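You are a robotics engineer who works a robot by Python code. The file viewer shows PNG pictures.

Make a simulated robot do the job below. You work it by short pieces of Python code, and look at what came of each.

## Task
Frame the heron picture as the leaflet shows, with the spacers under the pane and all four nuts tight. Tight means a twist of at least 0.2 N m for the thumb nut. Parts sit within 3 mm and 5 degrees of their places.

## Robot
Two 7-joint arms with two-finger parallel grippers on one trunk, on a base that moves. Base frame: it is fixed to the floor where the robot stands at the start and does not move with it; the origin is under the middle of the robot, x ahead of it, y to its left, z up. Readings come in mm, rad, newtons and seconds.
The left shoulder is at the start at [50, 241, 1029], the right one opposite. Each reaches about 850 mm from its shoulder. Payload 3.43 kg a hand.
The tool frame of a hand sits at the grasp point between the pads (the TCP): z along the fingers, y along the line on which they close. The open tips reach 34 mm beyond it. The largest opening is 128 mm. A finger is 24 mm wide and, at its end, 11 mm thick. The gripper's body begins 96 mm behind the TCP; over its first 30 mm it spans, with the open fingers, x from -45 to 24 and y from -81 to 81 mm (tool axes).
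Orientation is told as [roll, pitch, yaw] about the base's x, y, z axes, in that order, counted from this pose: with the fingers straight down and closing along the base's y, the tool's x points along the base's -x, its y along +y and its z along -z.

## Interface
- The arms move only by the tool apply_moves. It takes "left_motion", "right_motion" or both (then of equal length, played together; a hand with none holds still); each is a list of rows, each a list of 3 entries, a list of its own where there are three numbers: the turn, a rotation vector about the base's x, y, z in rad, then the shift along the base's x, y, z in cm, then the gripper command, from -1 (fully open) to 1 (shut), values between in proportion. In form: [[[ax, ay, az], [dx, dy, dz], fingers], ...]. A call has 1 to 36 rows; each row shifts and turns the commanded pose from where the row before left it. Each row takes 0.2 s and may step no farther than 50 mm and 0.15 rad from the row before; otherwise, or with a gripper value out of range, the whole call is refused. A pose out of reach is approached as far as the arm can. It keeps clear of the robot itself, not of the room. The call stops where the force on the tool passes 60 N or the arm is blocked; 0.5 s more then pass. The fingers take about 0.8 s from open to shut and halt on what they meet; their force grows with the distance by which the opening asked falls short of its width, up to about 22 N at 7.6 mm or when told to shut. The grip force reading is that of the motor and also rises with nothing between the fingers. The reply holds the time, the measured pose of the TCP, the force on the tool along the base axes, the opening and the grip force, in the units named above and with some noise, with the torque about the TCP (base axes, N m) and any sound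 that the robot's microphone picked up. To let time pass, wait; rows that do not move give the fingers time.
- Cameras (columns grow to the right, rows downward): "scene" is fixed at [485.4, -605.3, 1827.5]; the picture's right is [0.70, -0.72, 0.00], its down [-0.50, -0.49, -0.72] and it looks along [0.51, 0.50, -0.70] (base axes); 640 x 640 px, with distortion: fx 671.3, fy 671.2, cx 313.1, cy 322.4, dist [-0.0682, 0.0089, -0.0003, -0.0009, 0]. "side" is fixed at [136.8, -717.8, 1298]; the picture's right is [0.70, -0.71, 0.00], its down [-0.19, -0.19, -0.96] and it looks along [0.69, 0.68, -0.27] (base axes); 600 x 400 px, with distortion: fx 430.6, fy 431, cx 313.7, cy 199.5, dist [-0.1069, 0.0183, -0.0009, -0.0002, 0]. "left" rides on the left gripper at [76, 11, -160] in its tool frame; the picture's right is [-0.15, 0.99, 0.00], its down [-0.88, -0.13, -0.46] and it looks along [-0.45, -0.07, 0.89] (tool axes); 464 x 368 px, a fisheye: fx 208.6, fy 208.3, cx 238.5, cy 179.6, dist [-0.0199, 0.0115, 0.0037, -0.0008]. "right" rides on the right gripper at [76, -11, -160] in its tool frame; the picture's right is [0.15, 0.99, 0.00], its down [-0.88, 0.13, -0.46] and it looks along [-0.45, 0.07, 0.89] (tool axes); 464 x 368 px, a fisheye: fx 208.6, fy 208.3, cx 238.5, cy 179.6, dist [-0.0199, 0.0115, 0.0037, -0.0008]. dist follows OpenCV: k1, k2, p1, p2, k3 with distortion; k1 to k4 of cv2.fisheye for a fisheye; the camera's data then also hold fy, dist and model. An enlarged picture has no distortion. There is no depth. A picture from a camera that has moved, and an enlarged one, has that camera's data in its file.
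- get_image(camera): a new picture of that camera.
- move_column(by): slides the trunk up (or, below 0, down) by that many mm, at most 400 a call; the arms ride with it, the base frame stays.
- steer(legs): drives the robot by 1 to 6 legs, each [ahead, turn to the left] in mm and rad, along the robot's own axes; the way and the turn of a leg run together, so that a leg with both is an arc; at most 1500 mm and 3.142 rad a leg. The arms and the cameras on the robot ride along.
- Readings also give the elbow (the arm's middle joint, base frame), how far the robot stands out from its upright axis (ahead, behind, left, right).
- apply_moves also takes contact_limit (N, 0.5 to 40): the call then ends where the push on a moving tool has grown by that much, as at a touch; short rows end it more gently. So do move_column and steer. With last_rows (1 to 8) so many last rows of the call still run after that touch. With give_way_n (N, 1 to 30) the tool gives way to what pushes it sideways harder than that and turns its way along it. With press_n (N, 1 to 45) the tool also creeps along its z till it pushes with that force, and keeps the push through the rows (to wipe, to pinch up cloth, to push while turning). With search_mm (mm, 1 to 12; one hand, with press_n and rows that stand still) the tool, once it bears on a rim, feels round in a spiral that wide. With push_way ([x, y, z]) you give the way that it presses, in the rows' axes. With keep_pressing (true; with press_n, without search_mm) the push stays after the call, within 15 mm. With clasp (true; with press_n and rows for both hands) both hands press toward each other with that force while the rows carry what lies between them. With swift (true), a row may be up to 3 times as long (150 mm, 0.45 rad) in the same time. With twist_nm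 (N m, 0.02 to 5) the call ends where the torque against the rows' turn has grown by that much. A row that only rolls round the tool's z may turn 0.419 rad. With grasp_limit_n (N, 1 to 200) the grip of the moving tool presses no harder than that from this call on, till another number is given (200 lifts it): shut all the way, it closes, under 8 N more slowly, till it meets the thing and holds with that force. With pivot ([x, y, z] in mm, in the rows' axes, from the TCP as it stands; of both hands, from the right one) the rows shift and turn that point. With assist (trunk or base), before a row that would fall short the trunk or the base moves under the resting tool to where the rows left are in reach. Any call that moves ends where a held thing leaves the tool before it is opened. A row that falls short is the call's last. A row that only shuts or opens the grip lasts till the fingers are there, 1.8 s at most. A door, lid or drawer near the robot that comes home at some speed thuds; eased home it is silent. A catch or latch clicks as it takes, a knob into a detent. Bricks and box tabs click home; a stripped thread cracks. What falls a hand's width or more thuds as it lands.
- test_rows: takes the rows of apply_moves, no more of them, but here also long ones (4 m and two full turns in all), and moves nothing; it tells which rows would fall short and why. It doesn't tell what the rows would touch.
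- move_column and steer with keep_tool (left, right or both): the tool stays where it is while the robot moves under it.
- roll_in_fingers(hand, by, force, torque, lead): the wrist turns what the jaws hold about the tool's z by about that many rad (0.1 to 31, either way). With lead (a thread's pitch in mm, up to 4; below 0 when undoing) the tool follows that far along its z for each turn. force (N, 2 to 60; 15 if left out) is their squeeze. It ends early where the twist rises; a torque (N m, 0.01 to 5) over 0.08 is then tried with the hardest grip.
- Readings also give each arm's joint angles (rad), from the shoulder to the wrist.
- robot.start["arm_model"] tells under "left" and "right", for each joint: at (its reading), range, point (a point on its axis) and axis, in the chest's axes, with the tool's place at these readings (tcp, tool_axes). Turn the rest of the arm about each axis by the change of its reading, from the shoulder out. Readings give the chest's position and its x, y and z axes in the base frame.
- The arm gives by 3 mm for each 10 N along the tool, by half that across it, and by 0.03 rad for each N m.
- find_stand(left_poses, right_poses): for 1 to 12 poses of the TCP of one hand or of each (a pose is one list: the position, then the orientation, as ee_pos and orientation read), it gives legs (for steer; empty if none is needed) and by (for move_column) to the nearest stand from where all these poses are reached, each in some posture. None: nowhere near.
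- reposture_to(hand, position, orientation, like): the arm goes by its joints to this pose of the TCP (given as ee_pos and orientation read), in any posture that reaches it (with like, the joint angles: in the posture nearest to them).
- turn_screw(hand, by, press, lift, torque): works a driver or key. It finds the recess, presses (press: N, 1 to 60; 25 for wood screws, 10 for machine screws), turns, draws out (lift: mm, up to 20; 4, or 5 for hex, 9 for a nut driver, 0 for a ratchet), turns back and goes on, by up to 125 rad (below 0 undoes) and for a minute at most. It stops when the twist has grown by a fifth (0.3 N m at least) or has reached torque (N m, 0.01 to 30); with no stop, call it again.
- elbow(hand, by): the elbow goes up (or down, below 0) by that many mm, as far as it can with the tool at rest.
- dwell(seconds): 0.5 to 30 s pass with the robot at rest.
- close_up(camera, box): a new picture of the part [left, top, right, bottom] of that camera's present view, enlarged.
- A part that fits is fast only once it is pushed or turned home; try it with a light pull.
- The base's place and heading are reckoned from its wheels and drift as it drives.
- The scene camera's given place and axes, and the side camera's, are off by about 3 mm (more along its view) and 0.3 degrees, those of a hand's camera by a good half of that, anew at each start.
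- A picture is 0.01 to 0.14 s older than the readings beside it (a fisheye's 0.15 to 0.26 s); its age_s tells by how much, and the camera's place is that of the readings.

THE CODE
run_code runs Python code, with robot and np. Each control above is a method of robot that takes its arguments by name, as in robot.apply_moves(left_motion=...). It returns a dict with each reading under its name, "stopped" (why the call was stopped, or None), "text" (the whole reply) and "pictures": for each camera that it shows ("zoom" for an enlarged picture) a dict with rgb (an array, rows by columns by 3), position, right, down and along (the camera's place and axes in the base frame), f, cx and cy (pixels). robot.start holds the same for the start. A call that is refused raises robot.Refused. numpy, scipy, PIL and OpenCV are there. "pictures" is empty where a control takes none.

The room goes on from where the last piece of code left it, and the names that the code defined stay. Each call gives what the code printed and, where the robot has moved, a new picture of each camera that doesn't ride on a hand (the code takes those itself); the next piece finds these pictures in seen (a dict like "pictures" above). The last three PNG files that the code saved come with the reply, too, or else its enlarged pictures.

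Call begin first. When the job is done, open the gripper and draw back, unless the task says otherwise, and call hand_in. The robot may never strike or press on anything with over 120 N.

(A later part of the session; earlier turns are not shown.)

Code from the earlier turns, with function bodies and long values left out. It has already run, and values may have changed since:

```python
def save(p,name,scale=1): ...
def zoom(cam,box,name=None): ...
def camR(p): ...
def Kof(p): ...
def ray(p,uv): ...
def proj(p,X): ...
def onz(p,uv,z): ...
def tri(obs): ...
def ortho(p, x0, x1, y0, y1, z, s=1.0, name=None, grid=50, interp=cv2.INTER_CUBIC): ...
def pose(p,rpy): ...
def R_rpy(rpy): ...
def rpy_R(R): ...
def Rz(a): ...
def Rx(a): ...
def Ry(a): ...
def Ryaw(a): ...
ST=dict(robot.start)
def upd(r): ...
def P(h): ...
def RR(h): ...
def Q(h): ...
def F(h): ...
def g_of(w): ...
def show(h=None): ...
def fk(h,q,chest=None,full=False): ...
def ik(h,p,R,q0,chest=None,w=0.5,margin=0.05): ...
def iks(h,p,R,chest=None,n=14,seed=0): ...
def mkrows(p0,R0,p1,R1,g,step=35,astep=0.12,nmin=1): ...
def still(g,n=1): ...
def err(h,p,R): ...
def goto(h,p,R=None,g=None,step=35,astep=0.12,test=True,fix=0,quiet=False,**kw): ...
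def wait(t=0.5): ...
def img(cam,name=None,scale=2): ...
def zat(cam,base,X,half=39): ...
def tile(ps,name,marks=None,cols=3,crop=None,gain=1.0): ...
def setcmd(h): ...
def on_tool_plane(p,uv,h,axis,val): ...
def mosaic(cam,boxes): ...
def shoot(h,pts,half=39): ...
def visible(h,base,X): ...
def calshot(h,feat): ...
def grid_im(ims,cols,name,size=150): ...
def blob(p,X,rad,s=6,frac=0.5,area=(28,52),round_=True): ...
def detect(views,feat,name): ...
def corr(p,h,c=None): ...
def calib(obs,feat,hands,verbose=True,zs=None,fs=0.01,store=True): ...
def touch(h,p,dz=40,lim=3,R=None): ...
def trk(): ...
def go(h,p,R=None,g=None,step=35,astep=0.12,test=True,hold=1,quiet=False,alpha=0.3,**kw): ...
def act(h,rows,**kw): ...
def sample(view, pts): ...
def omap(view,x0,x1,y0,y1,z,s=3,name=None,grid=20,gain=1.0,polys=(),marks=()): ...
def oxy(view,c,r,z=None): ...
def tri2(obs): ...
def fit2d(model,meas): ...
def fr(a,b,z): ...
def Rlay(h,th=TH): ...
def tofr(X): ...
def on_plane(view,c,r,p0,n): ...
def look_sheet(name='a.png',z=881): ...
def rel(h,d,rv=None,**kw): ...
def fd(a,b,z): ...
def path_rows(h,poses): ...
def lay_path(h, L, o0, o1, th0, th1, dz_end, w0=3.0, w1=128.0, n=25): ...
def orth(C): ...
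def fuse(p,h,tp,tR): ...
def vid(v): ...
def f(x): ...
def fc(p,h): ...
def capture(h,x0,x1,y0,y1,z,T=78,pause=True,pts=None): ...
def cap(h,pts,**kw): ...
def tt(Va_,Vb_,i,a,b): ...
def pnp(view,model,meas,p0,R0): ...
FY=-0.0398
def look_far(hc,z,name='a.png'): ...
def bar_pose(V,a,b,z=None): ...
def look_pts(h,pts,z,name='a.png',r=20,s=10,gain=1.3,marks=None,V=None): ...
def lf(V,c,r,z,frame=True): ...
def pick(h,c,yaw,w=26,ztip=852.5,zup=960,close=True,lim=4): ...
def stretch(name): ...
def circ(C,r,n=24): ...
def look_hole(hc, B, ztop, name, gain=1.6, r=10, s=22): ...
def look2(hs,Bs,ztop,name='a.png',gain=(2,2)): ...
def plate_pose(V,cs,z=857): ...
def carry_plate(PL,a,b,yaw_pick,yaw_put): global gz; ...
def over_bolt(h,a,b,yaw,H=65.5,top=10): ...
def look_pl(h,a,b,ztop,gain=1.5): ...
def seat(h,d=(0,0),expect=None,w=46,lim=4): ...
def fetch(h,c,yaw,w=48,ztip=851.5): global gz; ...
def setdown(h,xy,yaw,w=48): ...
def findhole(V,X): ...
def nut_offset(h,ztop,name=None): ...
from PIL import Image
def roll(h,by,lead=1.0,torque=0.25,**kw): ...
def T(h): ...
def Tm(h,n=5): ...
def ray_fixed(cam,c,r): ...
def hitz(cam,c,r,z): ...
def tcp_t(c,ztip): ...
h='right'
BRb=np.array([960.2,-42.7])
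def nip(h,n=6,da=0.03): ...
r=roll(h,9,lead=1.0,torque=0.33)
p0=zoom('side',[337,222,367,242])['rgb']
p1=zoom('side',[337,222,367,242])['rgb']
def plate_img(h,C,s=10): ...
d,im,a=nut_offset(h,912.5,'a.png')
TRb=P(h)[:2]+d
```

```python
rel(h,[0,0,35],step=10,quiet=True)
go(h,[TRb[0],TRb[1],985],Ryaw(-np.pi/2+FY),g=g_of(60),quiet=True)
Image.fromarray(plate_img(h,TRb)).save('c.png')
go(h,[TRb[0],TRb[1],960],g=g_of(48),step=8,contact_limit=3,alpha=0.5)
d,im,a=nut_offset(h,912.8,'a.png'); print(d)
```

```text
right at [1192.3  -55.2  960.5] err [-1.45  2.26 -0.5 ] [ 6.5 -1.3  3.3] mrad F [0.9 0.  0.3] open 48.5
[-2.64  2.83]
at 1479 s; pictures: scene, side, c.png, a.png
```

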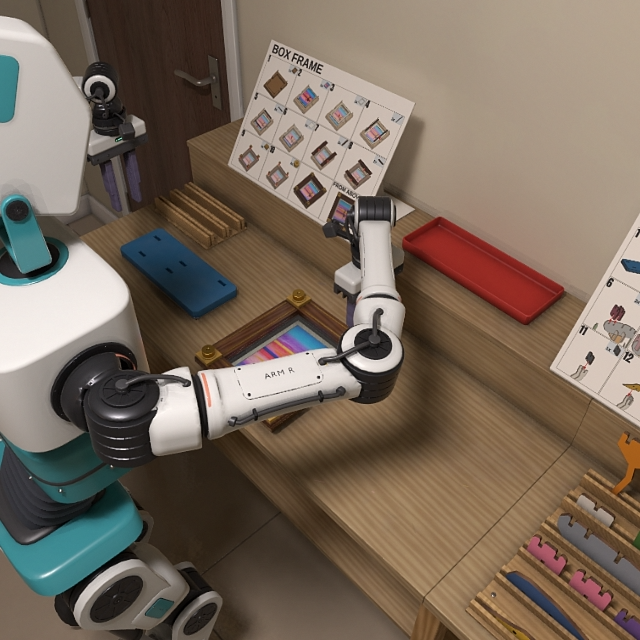

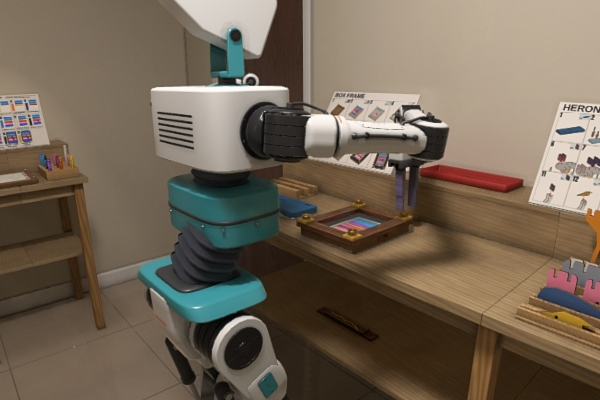

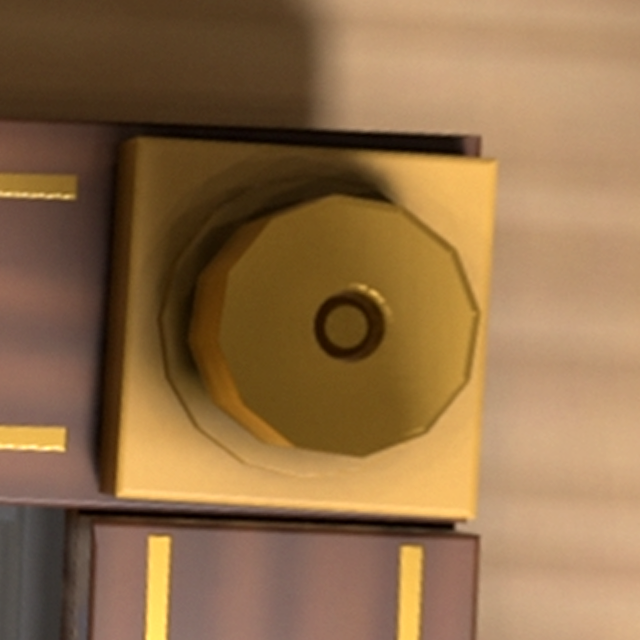

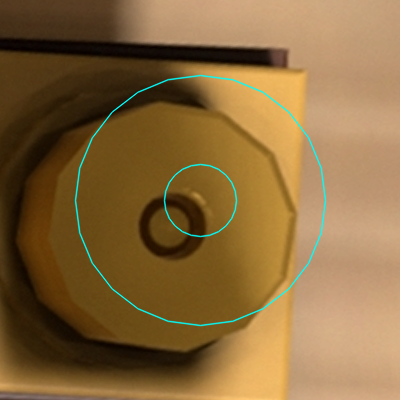

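```python
TRb=np.array([1190.1,-52.3])
Rq=Ryaw(-np.pi/2+FY+np.radians(1.5))
go(h,[TRb[0],TRb[1],950],Rq,step=4,alpha=0.5,contact_limit=3)
go(h,[TRb[0],TRb[1],938],Rq,step=3,alpha=0.5,contact_limit=3)
go(h,[TRb[0],TRb[1],929.3],Rq,step=2,alpha=0.5,contact_limit=3)
act(h,still(g_of(39),3)); act(h,still(1.,5)); show(h)
act(h,still(g_of(48),4)); setcmd(h)
rel(h,[0,0,25],step=8,quiet=True)
go(h,[TRb[0],TRb[1],980],Ryaw(-np.pi/2+FY),g=g_of(60),quiet=True)
Image.fromarray(plate_img(h,TRb)).save('c.png')
```

```text
right at [1191.5  -52.1  950.7] err [-1.4 -0.2 -0.7] [5.  0.9 0.6] mrad F [0.3 1.3 0.8] open 48.5
right at [1189.9  -52.9  937.6] err [0.2 0.6 0.4] [-3.  -3.   3.6] mrad F [0.  0.  0.5] open 48.5
right at [1190.6  -51.9  928.6] err [-0.5 -0.4  0.7] [-3.  -3.   3.6] mrad F [ 0.4  0.4 -0.5] open 48.5
right p [1190.3  -51.7  928.6] rpy [-0.001, -0.006, -1.587] F [-1.  -0.5  0.8] T [0.02, 0.09, -0.01] open 34.9 gf 22.3 q [ 1.43  0.47 -1.43  1.28 -1.72  1.61 -0.8 ] elb [959.4, -241.8, 1156.2]
at 1490 s; pictures: scene, side, c.png
```

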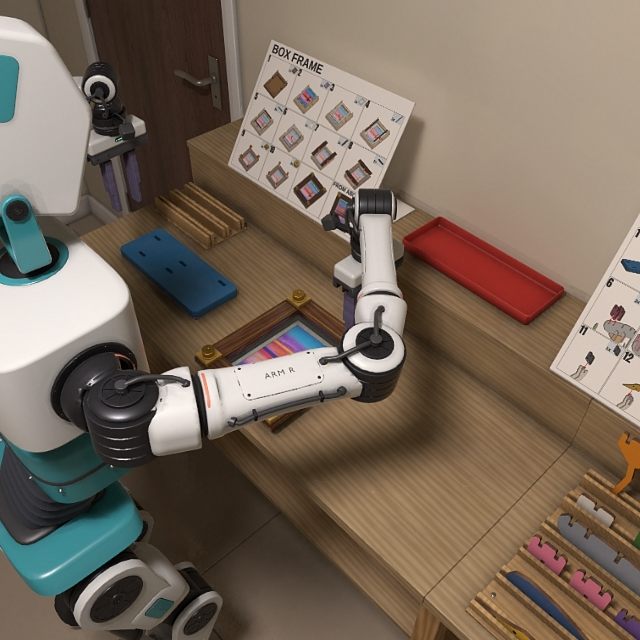

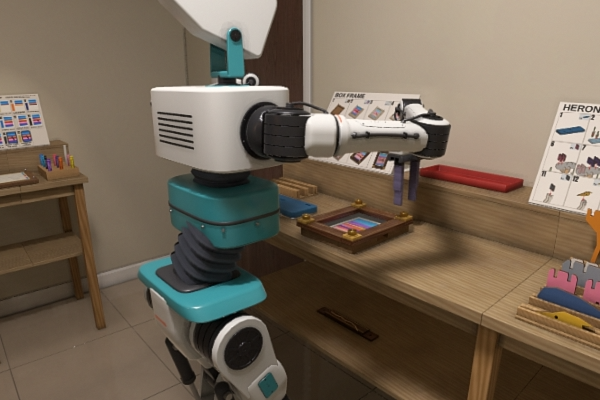

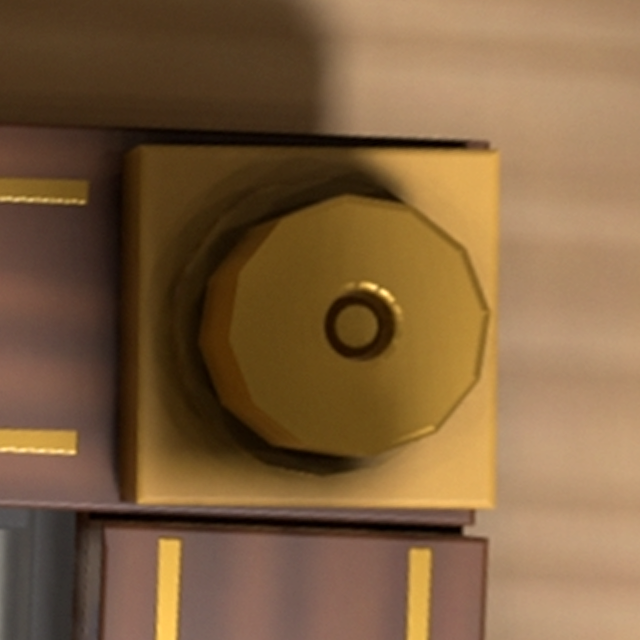

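```python
go(h,[TRb[0],TRb[1],952],Ryaw(-np.pi/2),g=g_of(36),step=6,alpha=0.5,contact_limit=3,quiet=True)
go(h,[TRb[0],TRb[1],944],step=3,alpha=0.5,contact_limit=3,quiet=True)
go(h,[TRb[0],TRb[1],939.8],step=2,alpha=0.5,contact_limit=3)
r=roll(h,7,lead=1.0,torque=0.33)
p0=zoom('side',[395,205,420,222])['rgb']
if r['stopped']:
    if P(h)[2]<938.6: rel(h,[0,0,0.8],quiet=True)
    for k in range(3):
        if nip(h)>=0.30: break
p1=zoom('side',[395,205,420,222])['rgb']
Image.fromarray(np.hstack([p0,p1])).save('a.png')
```

```text
right at [1189.1  -52.4  940.4] err [ 1.   0.1 -0.6] [-1.5  1.  -0.9] mrad F [ 0.2 -0.2  1. ] open 36.1
  > time: 1523.3
  > fingers rolled: 6.999
  > strokes: 4
right p [1189.4  -52.1  940.1] rpy [-0.001, 0.008, -2.287] F [ 0.4 -0.5 -1.4] T [0.0, 0.03, 0.0] open 37.7 gf 0.0 q [ 1.43  0.48 -1.39  1.29 -1.72  1.63 -0.09] elb [958.1, -244.7, 1154.0]
at 1523 s; pictures: scene, side, a.png
```

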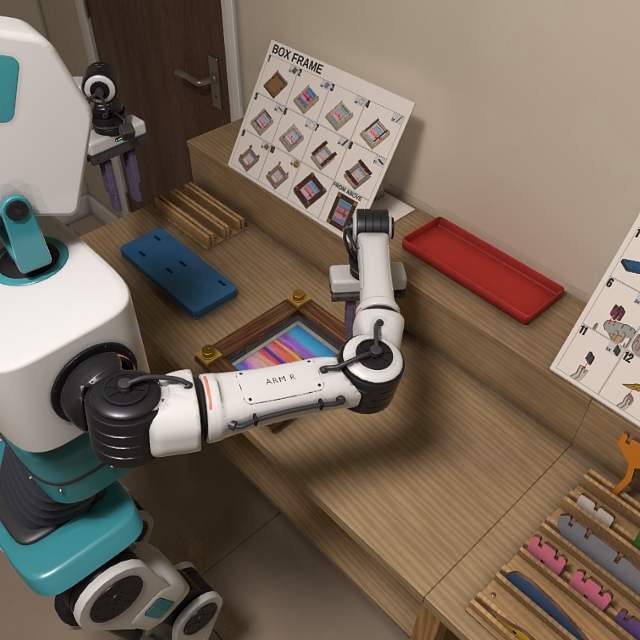

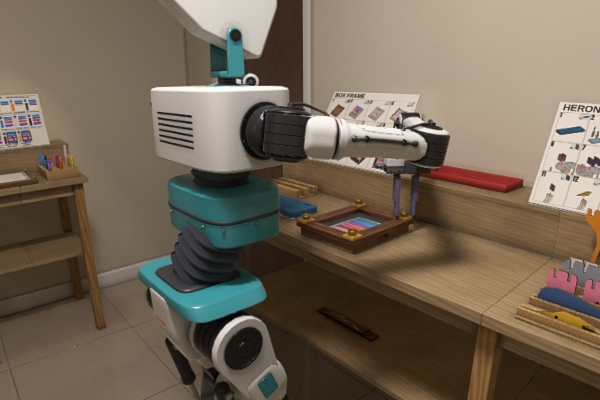

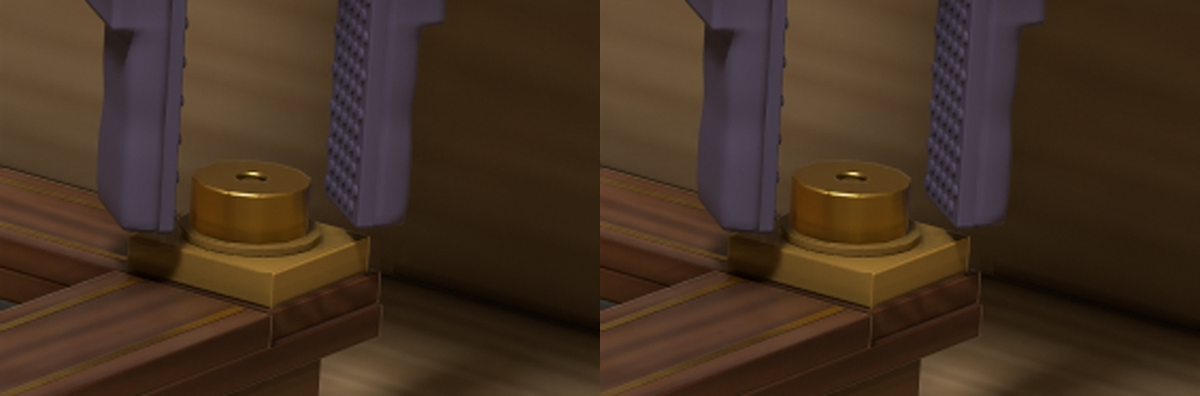

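```python
print([l for l in r['text'].split('\n') if 'sound' in l or 'heard' in l])
go(h,[TRb[0],TRb[1],939.3],step=2,alpha=0.5,contact_limit=3)
p0=zoom('side',[395,205,420,222])['rgb']
t=nip(h)
p1=zoom('side',[395,205,420,222])['rgb']
Image.fromarray(np.hstack([p0,p1])).save('a.png')
```

```text
[]
right at [1190.4  -51.7  937.9] err [-0.3 -0.6  1.4] [0. 0. 0.] mrad F [ 0.1 -0.5  0. ] open 37.7
nip: before [-0.01  0.04  0.  ] [-0.3  0.  -0.2] 22.3 after [0.02 0.01 0.28] [-0.6  2.8  0.1] 22.4 [1190.   -51.9  937.9] [-0.003, 0.014, -2.456]
at 1529 s; pictures: scene, side, a.png
```

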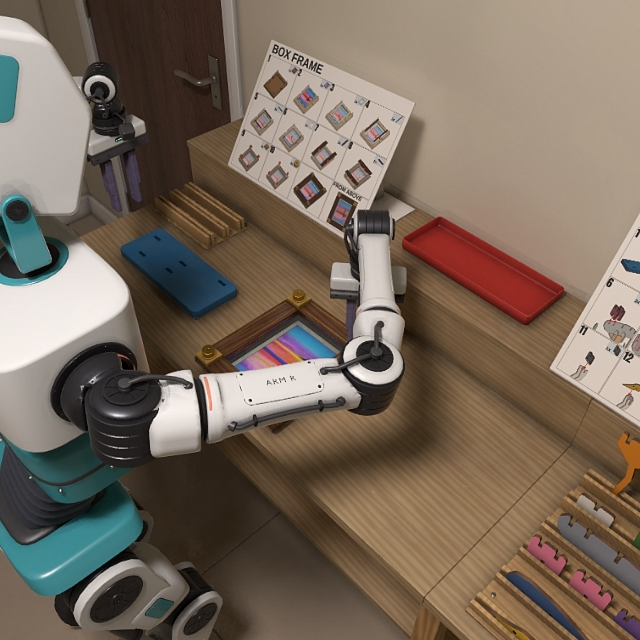

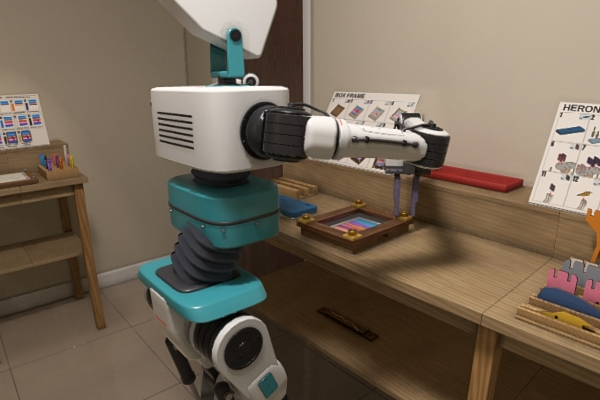

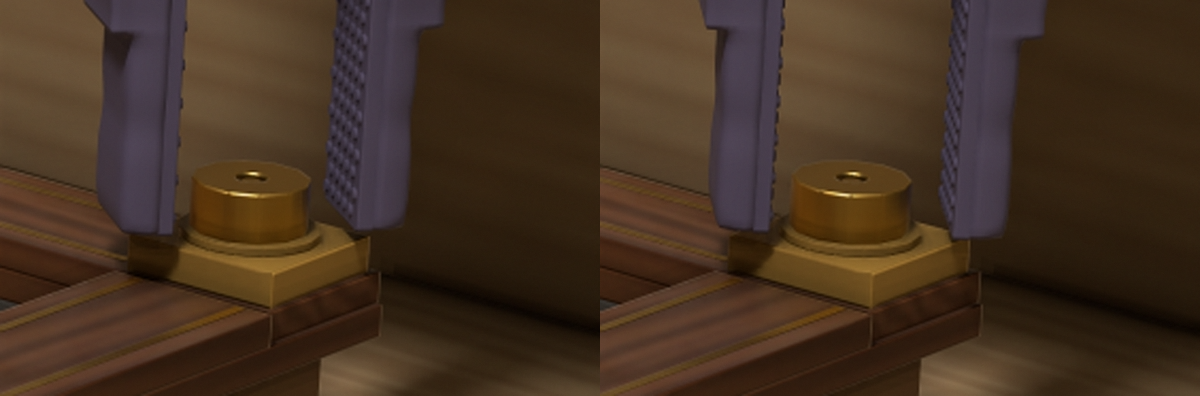

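```python
go(h,[TRb[0],TRb[1],939.3],Ryaw(-2.456),step=2,alpha=0.5,contact_limit=3)
for k in range(2):
    t=nip(h)
rel(h,[0,0,30],step=8,quiet=True)
go(h,[TRb[0],TRb[1],980],Ryaw(-np.pi/2+FY),g=g_of(60),quiet=True)
Image.fromarray(plate_img(h,TRb)).save('c.png')
go(h,[1050,-280,1040],Ryaw(-2.0))
h='left'
TLb=np.array([1197.3,127.6])
go(h,[TLb[0],TLb[1],1000],Ryaw(np.pi/2+FY),g=g_of(60)); print(Q(h))
go(h,[TLb[0],TLb[1],980],quiet=True)
Image.fromarray(plate_img(h,TLb)).save('b.png')
go(h,[TLb[0],TLb[1],960],g=g_of(38),step=8,contact_limit=3,alpha=0.5)
d,im,a=nut_offset(h,912.5,'a.png'); print(d)
```

```text
right at [1190.2  -51.4  940. ] err [-0.1 -0.9 -0.7] [5.3 3.  1. ] mrad F [-0.7  0.1 -0.4] open 36.5
nip: before [-0.05 -0.07  0.02] [ 1.9 -1.5  0.6] 22.2 after [-0.2  -0.08  0.27] [ 3.  -3.9  1.7] 22.5 [1191.5  -52.4  941.5] [0.009, 0.0, -2.623]
nip: before [-0.03  0.02  0.02] [ 0.3 -0.2  0.9] 22.4 after [ 0.09 -0.08  0.33] [ 2.8 -2.2  0.1] 22.4 [1191.5  -52.7  941.5] [0.009, 0.004, -2.805]
right at [1047.2 -276.5 1038.1] err [ 2.8 -3.5  1.9] [ 5.5 -4.7  5. ] mrad F [ 0.5 -0.3 -0.4] open 59.6
left at [1197.2  128.7 1000.5] err [ 0.1 -1.1 -0.5] [ 1.8 -5.1 -1. ] mrad F [0.6 0.5 0.1] open 60.4
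[ 1.57  0.07 -1.44  0.99 -1.63  1.68 -0.65]
left at [1197.7  128.3  960.3] err [-0.4 -0.7 -0.3] [ 0.9 -2.5 -0.5] mrad F [-0.9  0.6 -0.5] open 38.4
[-0.68  0.1 ]
at 1553 s; pictures: scene, side, c.png, b.png, a.png
```

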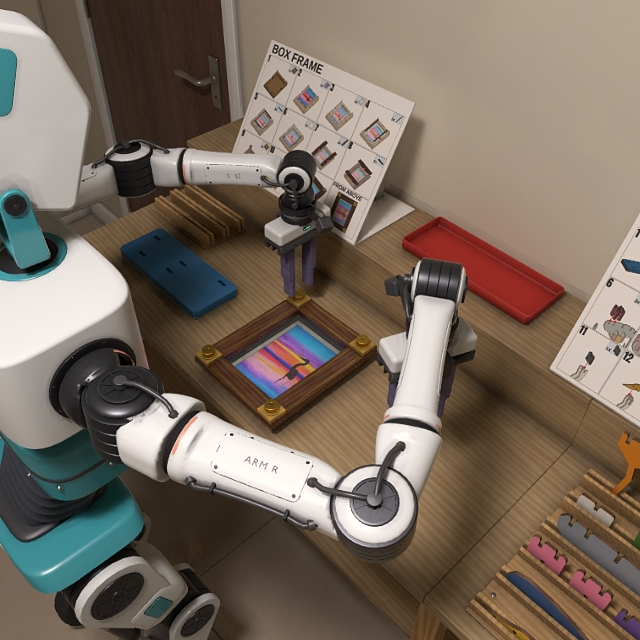

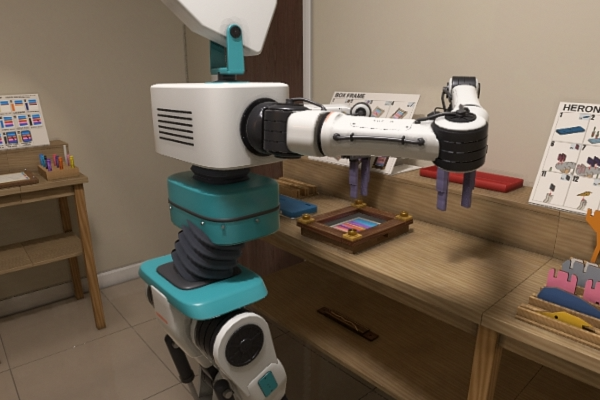

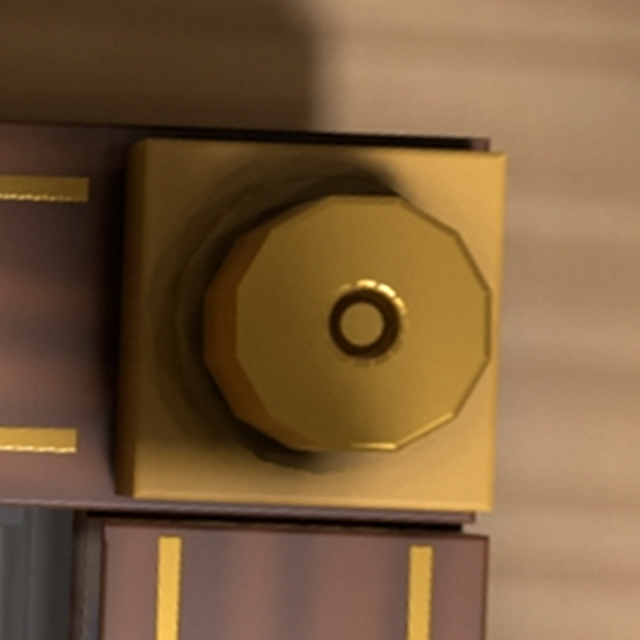

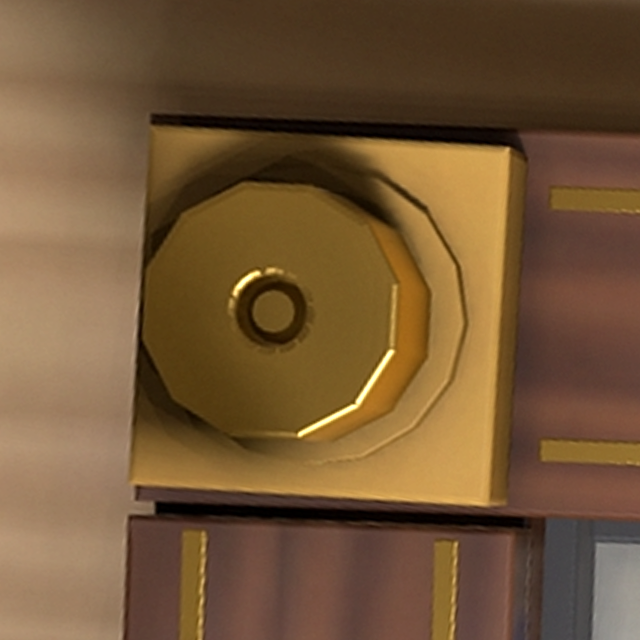

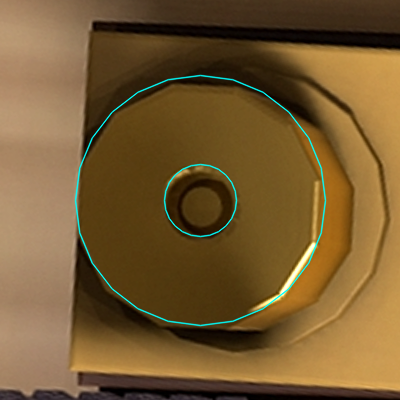

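```python
TLb=P(h)[:2]+d
go(h,[TLb[0],TLb[1],947],Ryaw(1.099),step=3,alpha=0.5,contact_limit=3,quiet=True)
go(h,[TLb[0],TLb[1],939.5],step=2,alpha=0.5,contact_limit=3)
t=nip(h,n=4)
rel(h,[0,0,30],step=8,quiet=True)
go(h,[TLb[0],TLb[1],980],Ryaw(np.pi/2+FY),g=g_of(60),quiet=True)
Image.fromarray(plate_img(h,TLb)).save('b.png')
go(h,fr(0,115,1060),Ryaw(np.pi/2+FY),g=-1); print(Q(h))
V=capture(h,925,1235,-85,175,892)
Image.fromarray(omap(V,925,1235,-85,175,892,3.2,grid=0,gain=1.2)).save('a.png')
```

```text
left at [1197.1  128.3  938.5] err [-0.08  0.1   1.  ] [-1.8  0.9 -1.5] mrad F [-0.1  0.7 -0.4] open 38.4
nip: before [-0.02 -0.02  0.04] [-1.4  0.7  0.7] 22.4 after [-0.04  0.    0.37] [-2.5  1.2  0.3] 22.4 [1196.9  128.2  938.4] [0.003, -0.002, 0.997]
left at [1084.3  159.6 1060. ] err [-0.62 -1.86  0.  ] [6.2 3.8 2. ] mrad F [-0.6  0.8 -0.2] open 128.0
[ 1.67  0.34 -1.4   1.63 -1.46  1.76 -0.26]
at 1565 s; pictures: scene, side, b.png, a.png
```

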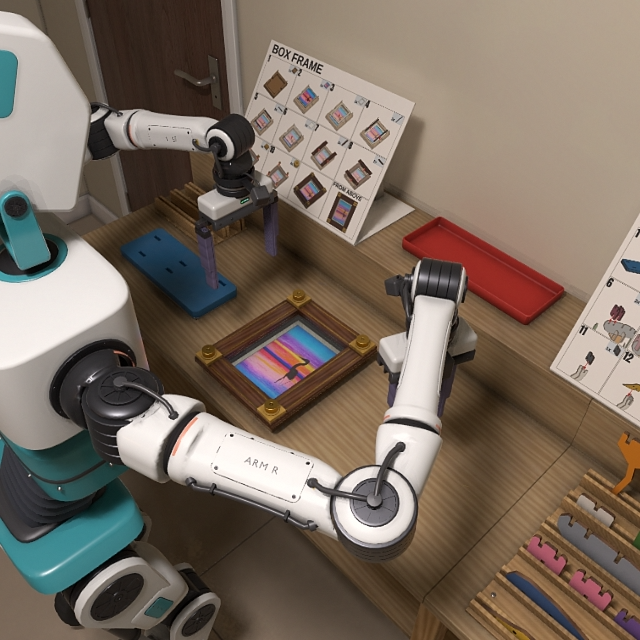

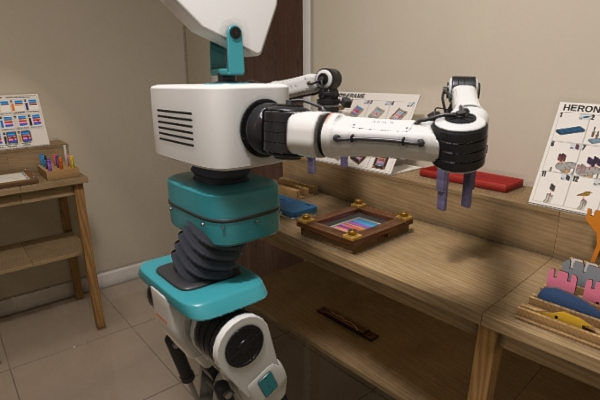

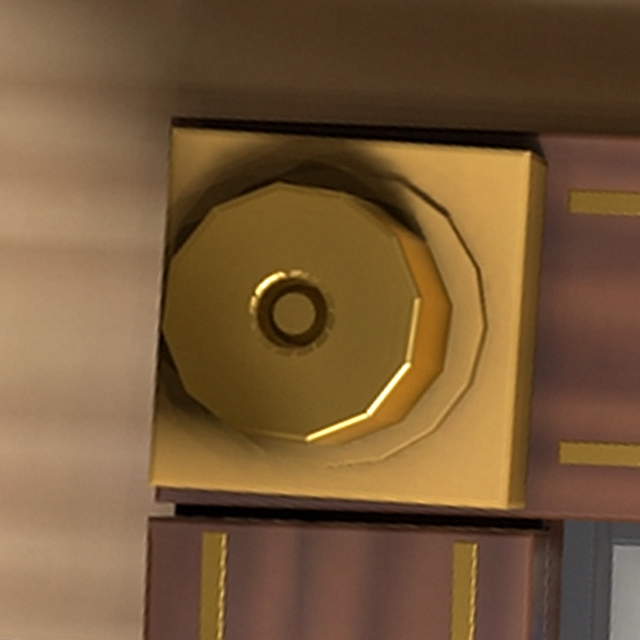

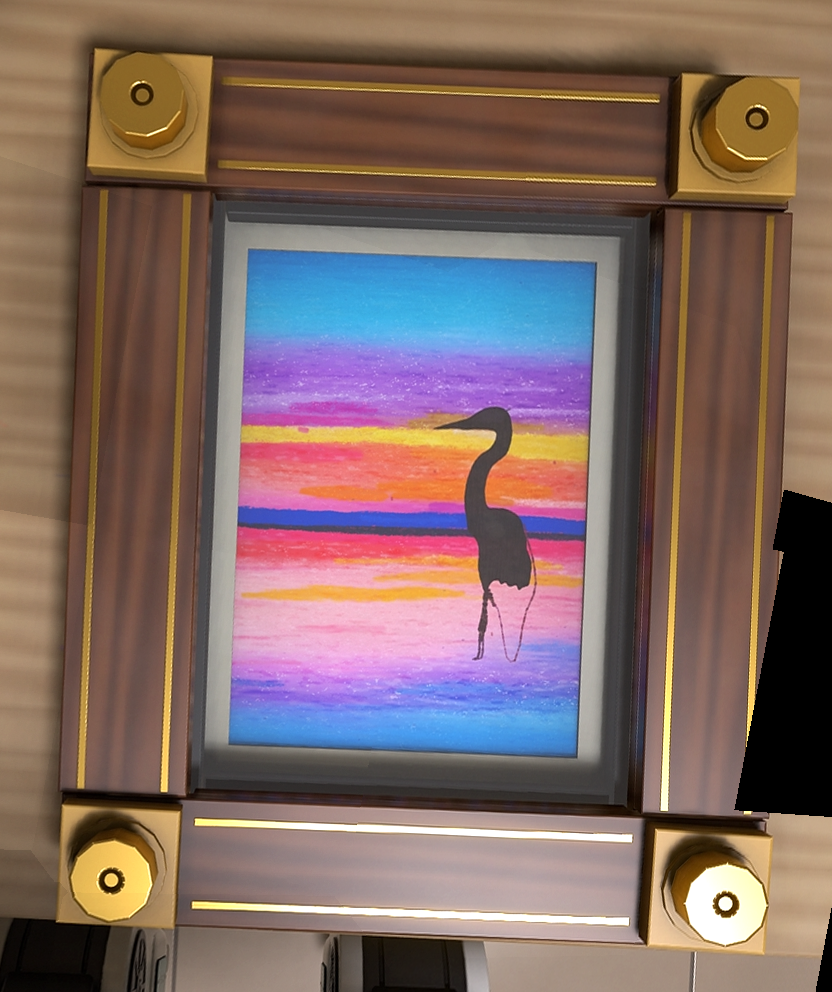

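```python
go('left',[1000,480,1090],Ryaw(np.pi/2),g=-1)
go('right',[980,-330,1090],Ryaw(-np.pi/2),g=-1)
r=robot.dwell(seconds=3); upd(r); show('left'); show('right')
zoom('side',[290,185,425,265],'a.png')
zoom('scene',[185,265,395,445],'b.png')
```

```text
left at [1000.7  479.9 1091.6] err [-0.7  0.1 -1.6] [7.  2.  0.8] mrad F [0.1 0.4 0.1] open 128.0
right at [ 979.9 -327.3 1089.4] err [ 0.1 -2.7  0.6] [ 6.  -1.   3.2] mrad F [-1.  -0.2 -0.3] open 128.2
left p [1000.5  480.  1091.6] rpy [-0.002, 0.005, 1.57] F [ 1.   0.5 -0.4] T [0.01, 0.03, 0.0] open 128.0 gf 0.0 q [ 1.73  1.36 -1.29  2.07 -1.32  1.94 -0.77] elb [792.6, 667.4, 1214.5]
right p [ 979.8 -327.4 1089.1] rpy [-0.001, -0.007, -1.579] F [ 0.2 -0.5  0.5] T [-0.05, -0.01, 0.03] open 128.2 gf 0.0 q [ 1.59  1.46 -1.17  1.89 -1.44  1.97 -1.15] elb [719.0, -419.8, 1204.9]
at 1572 s; pictures: scene, side, a.png, b.png
```

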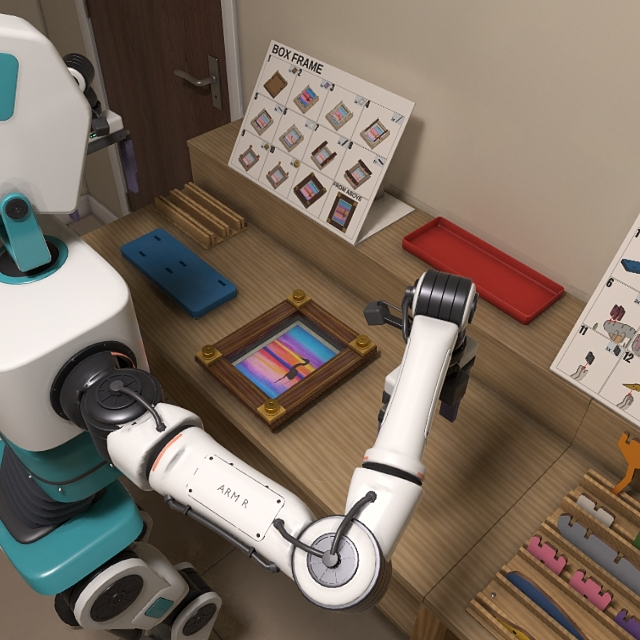

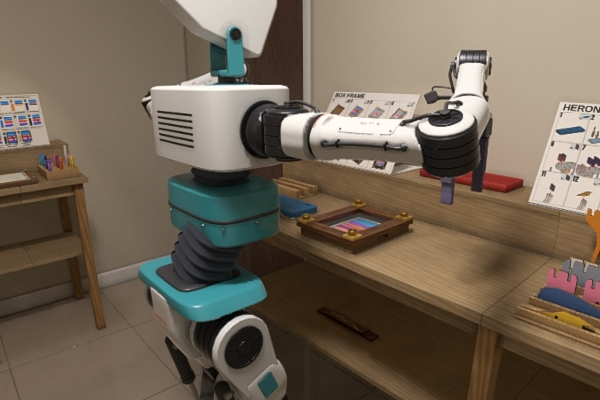

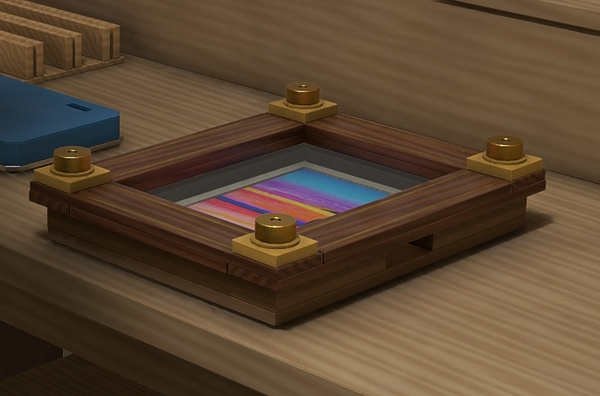

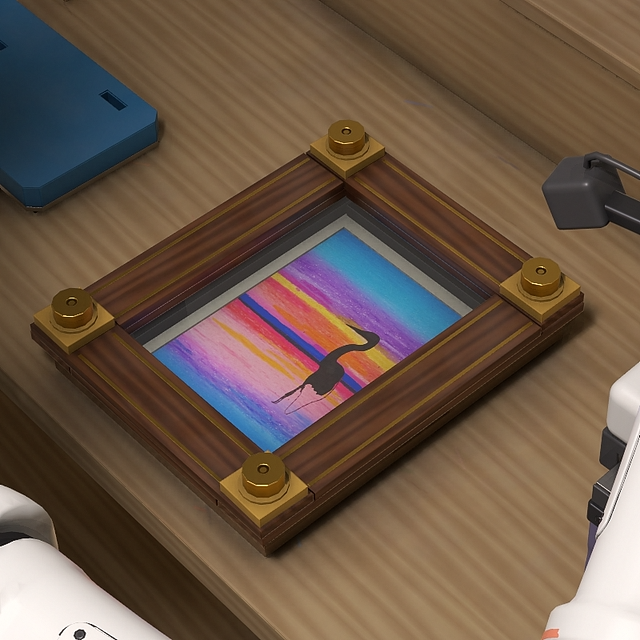

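Request:
hand_in()

```text
Handed in.
```

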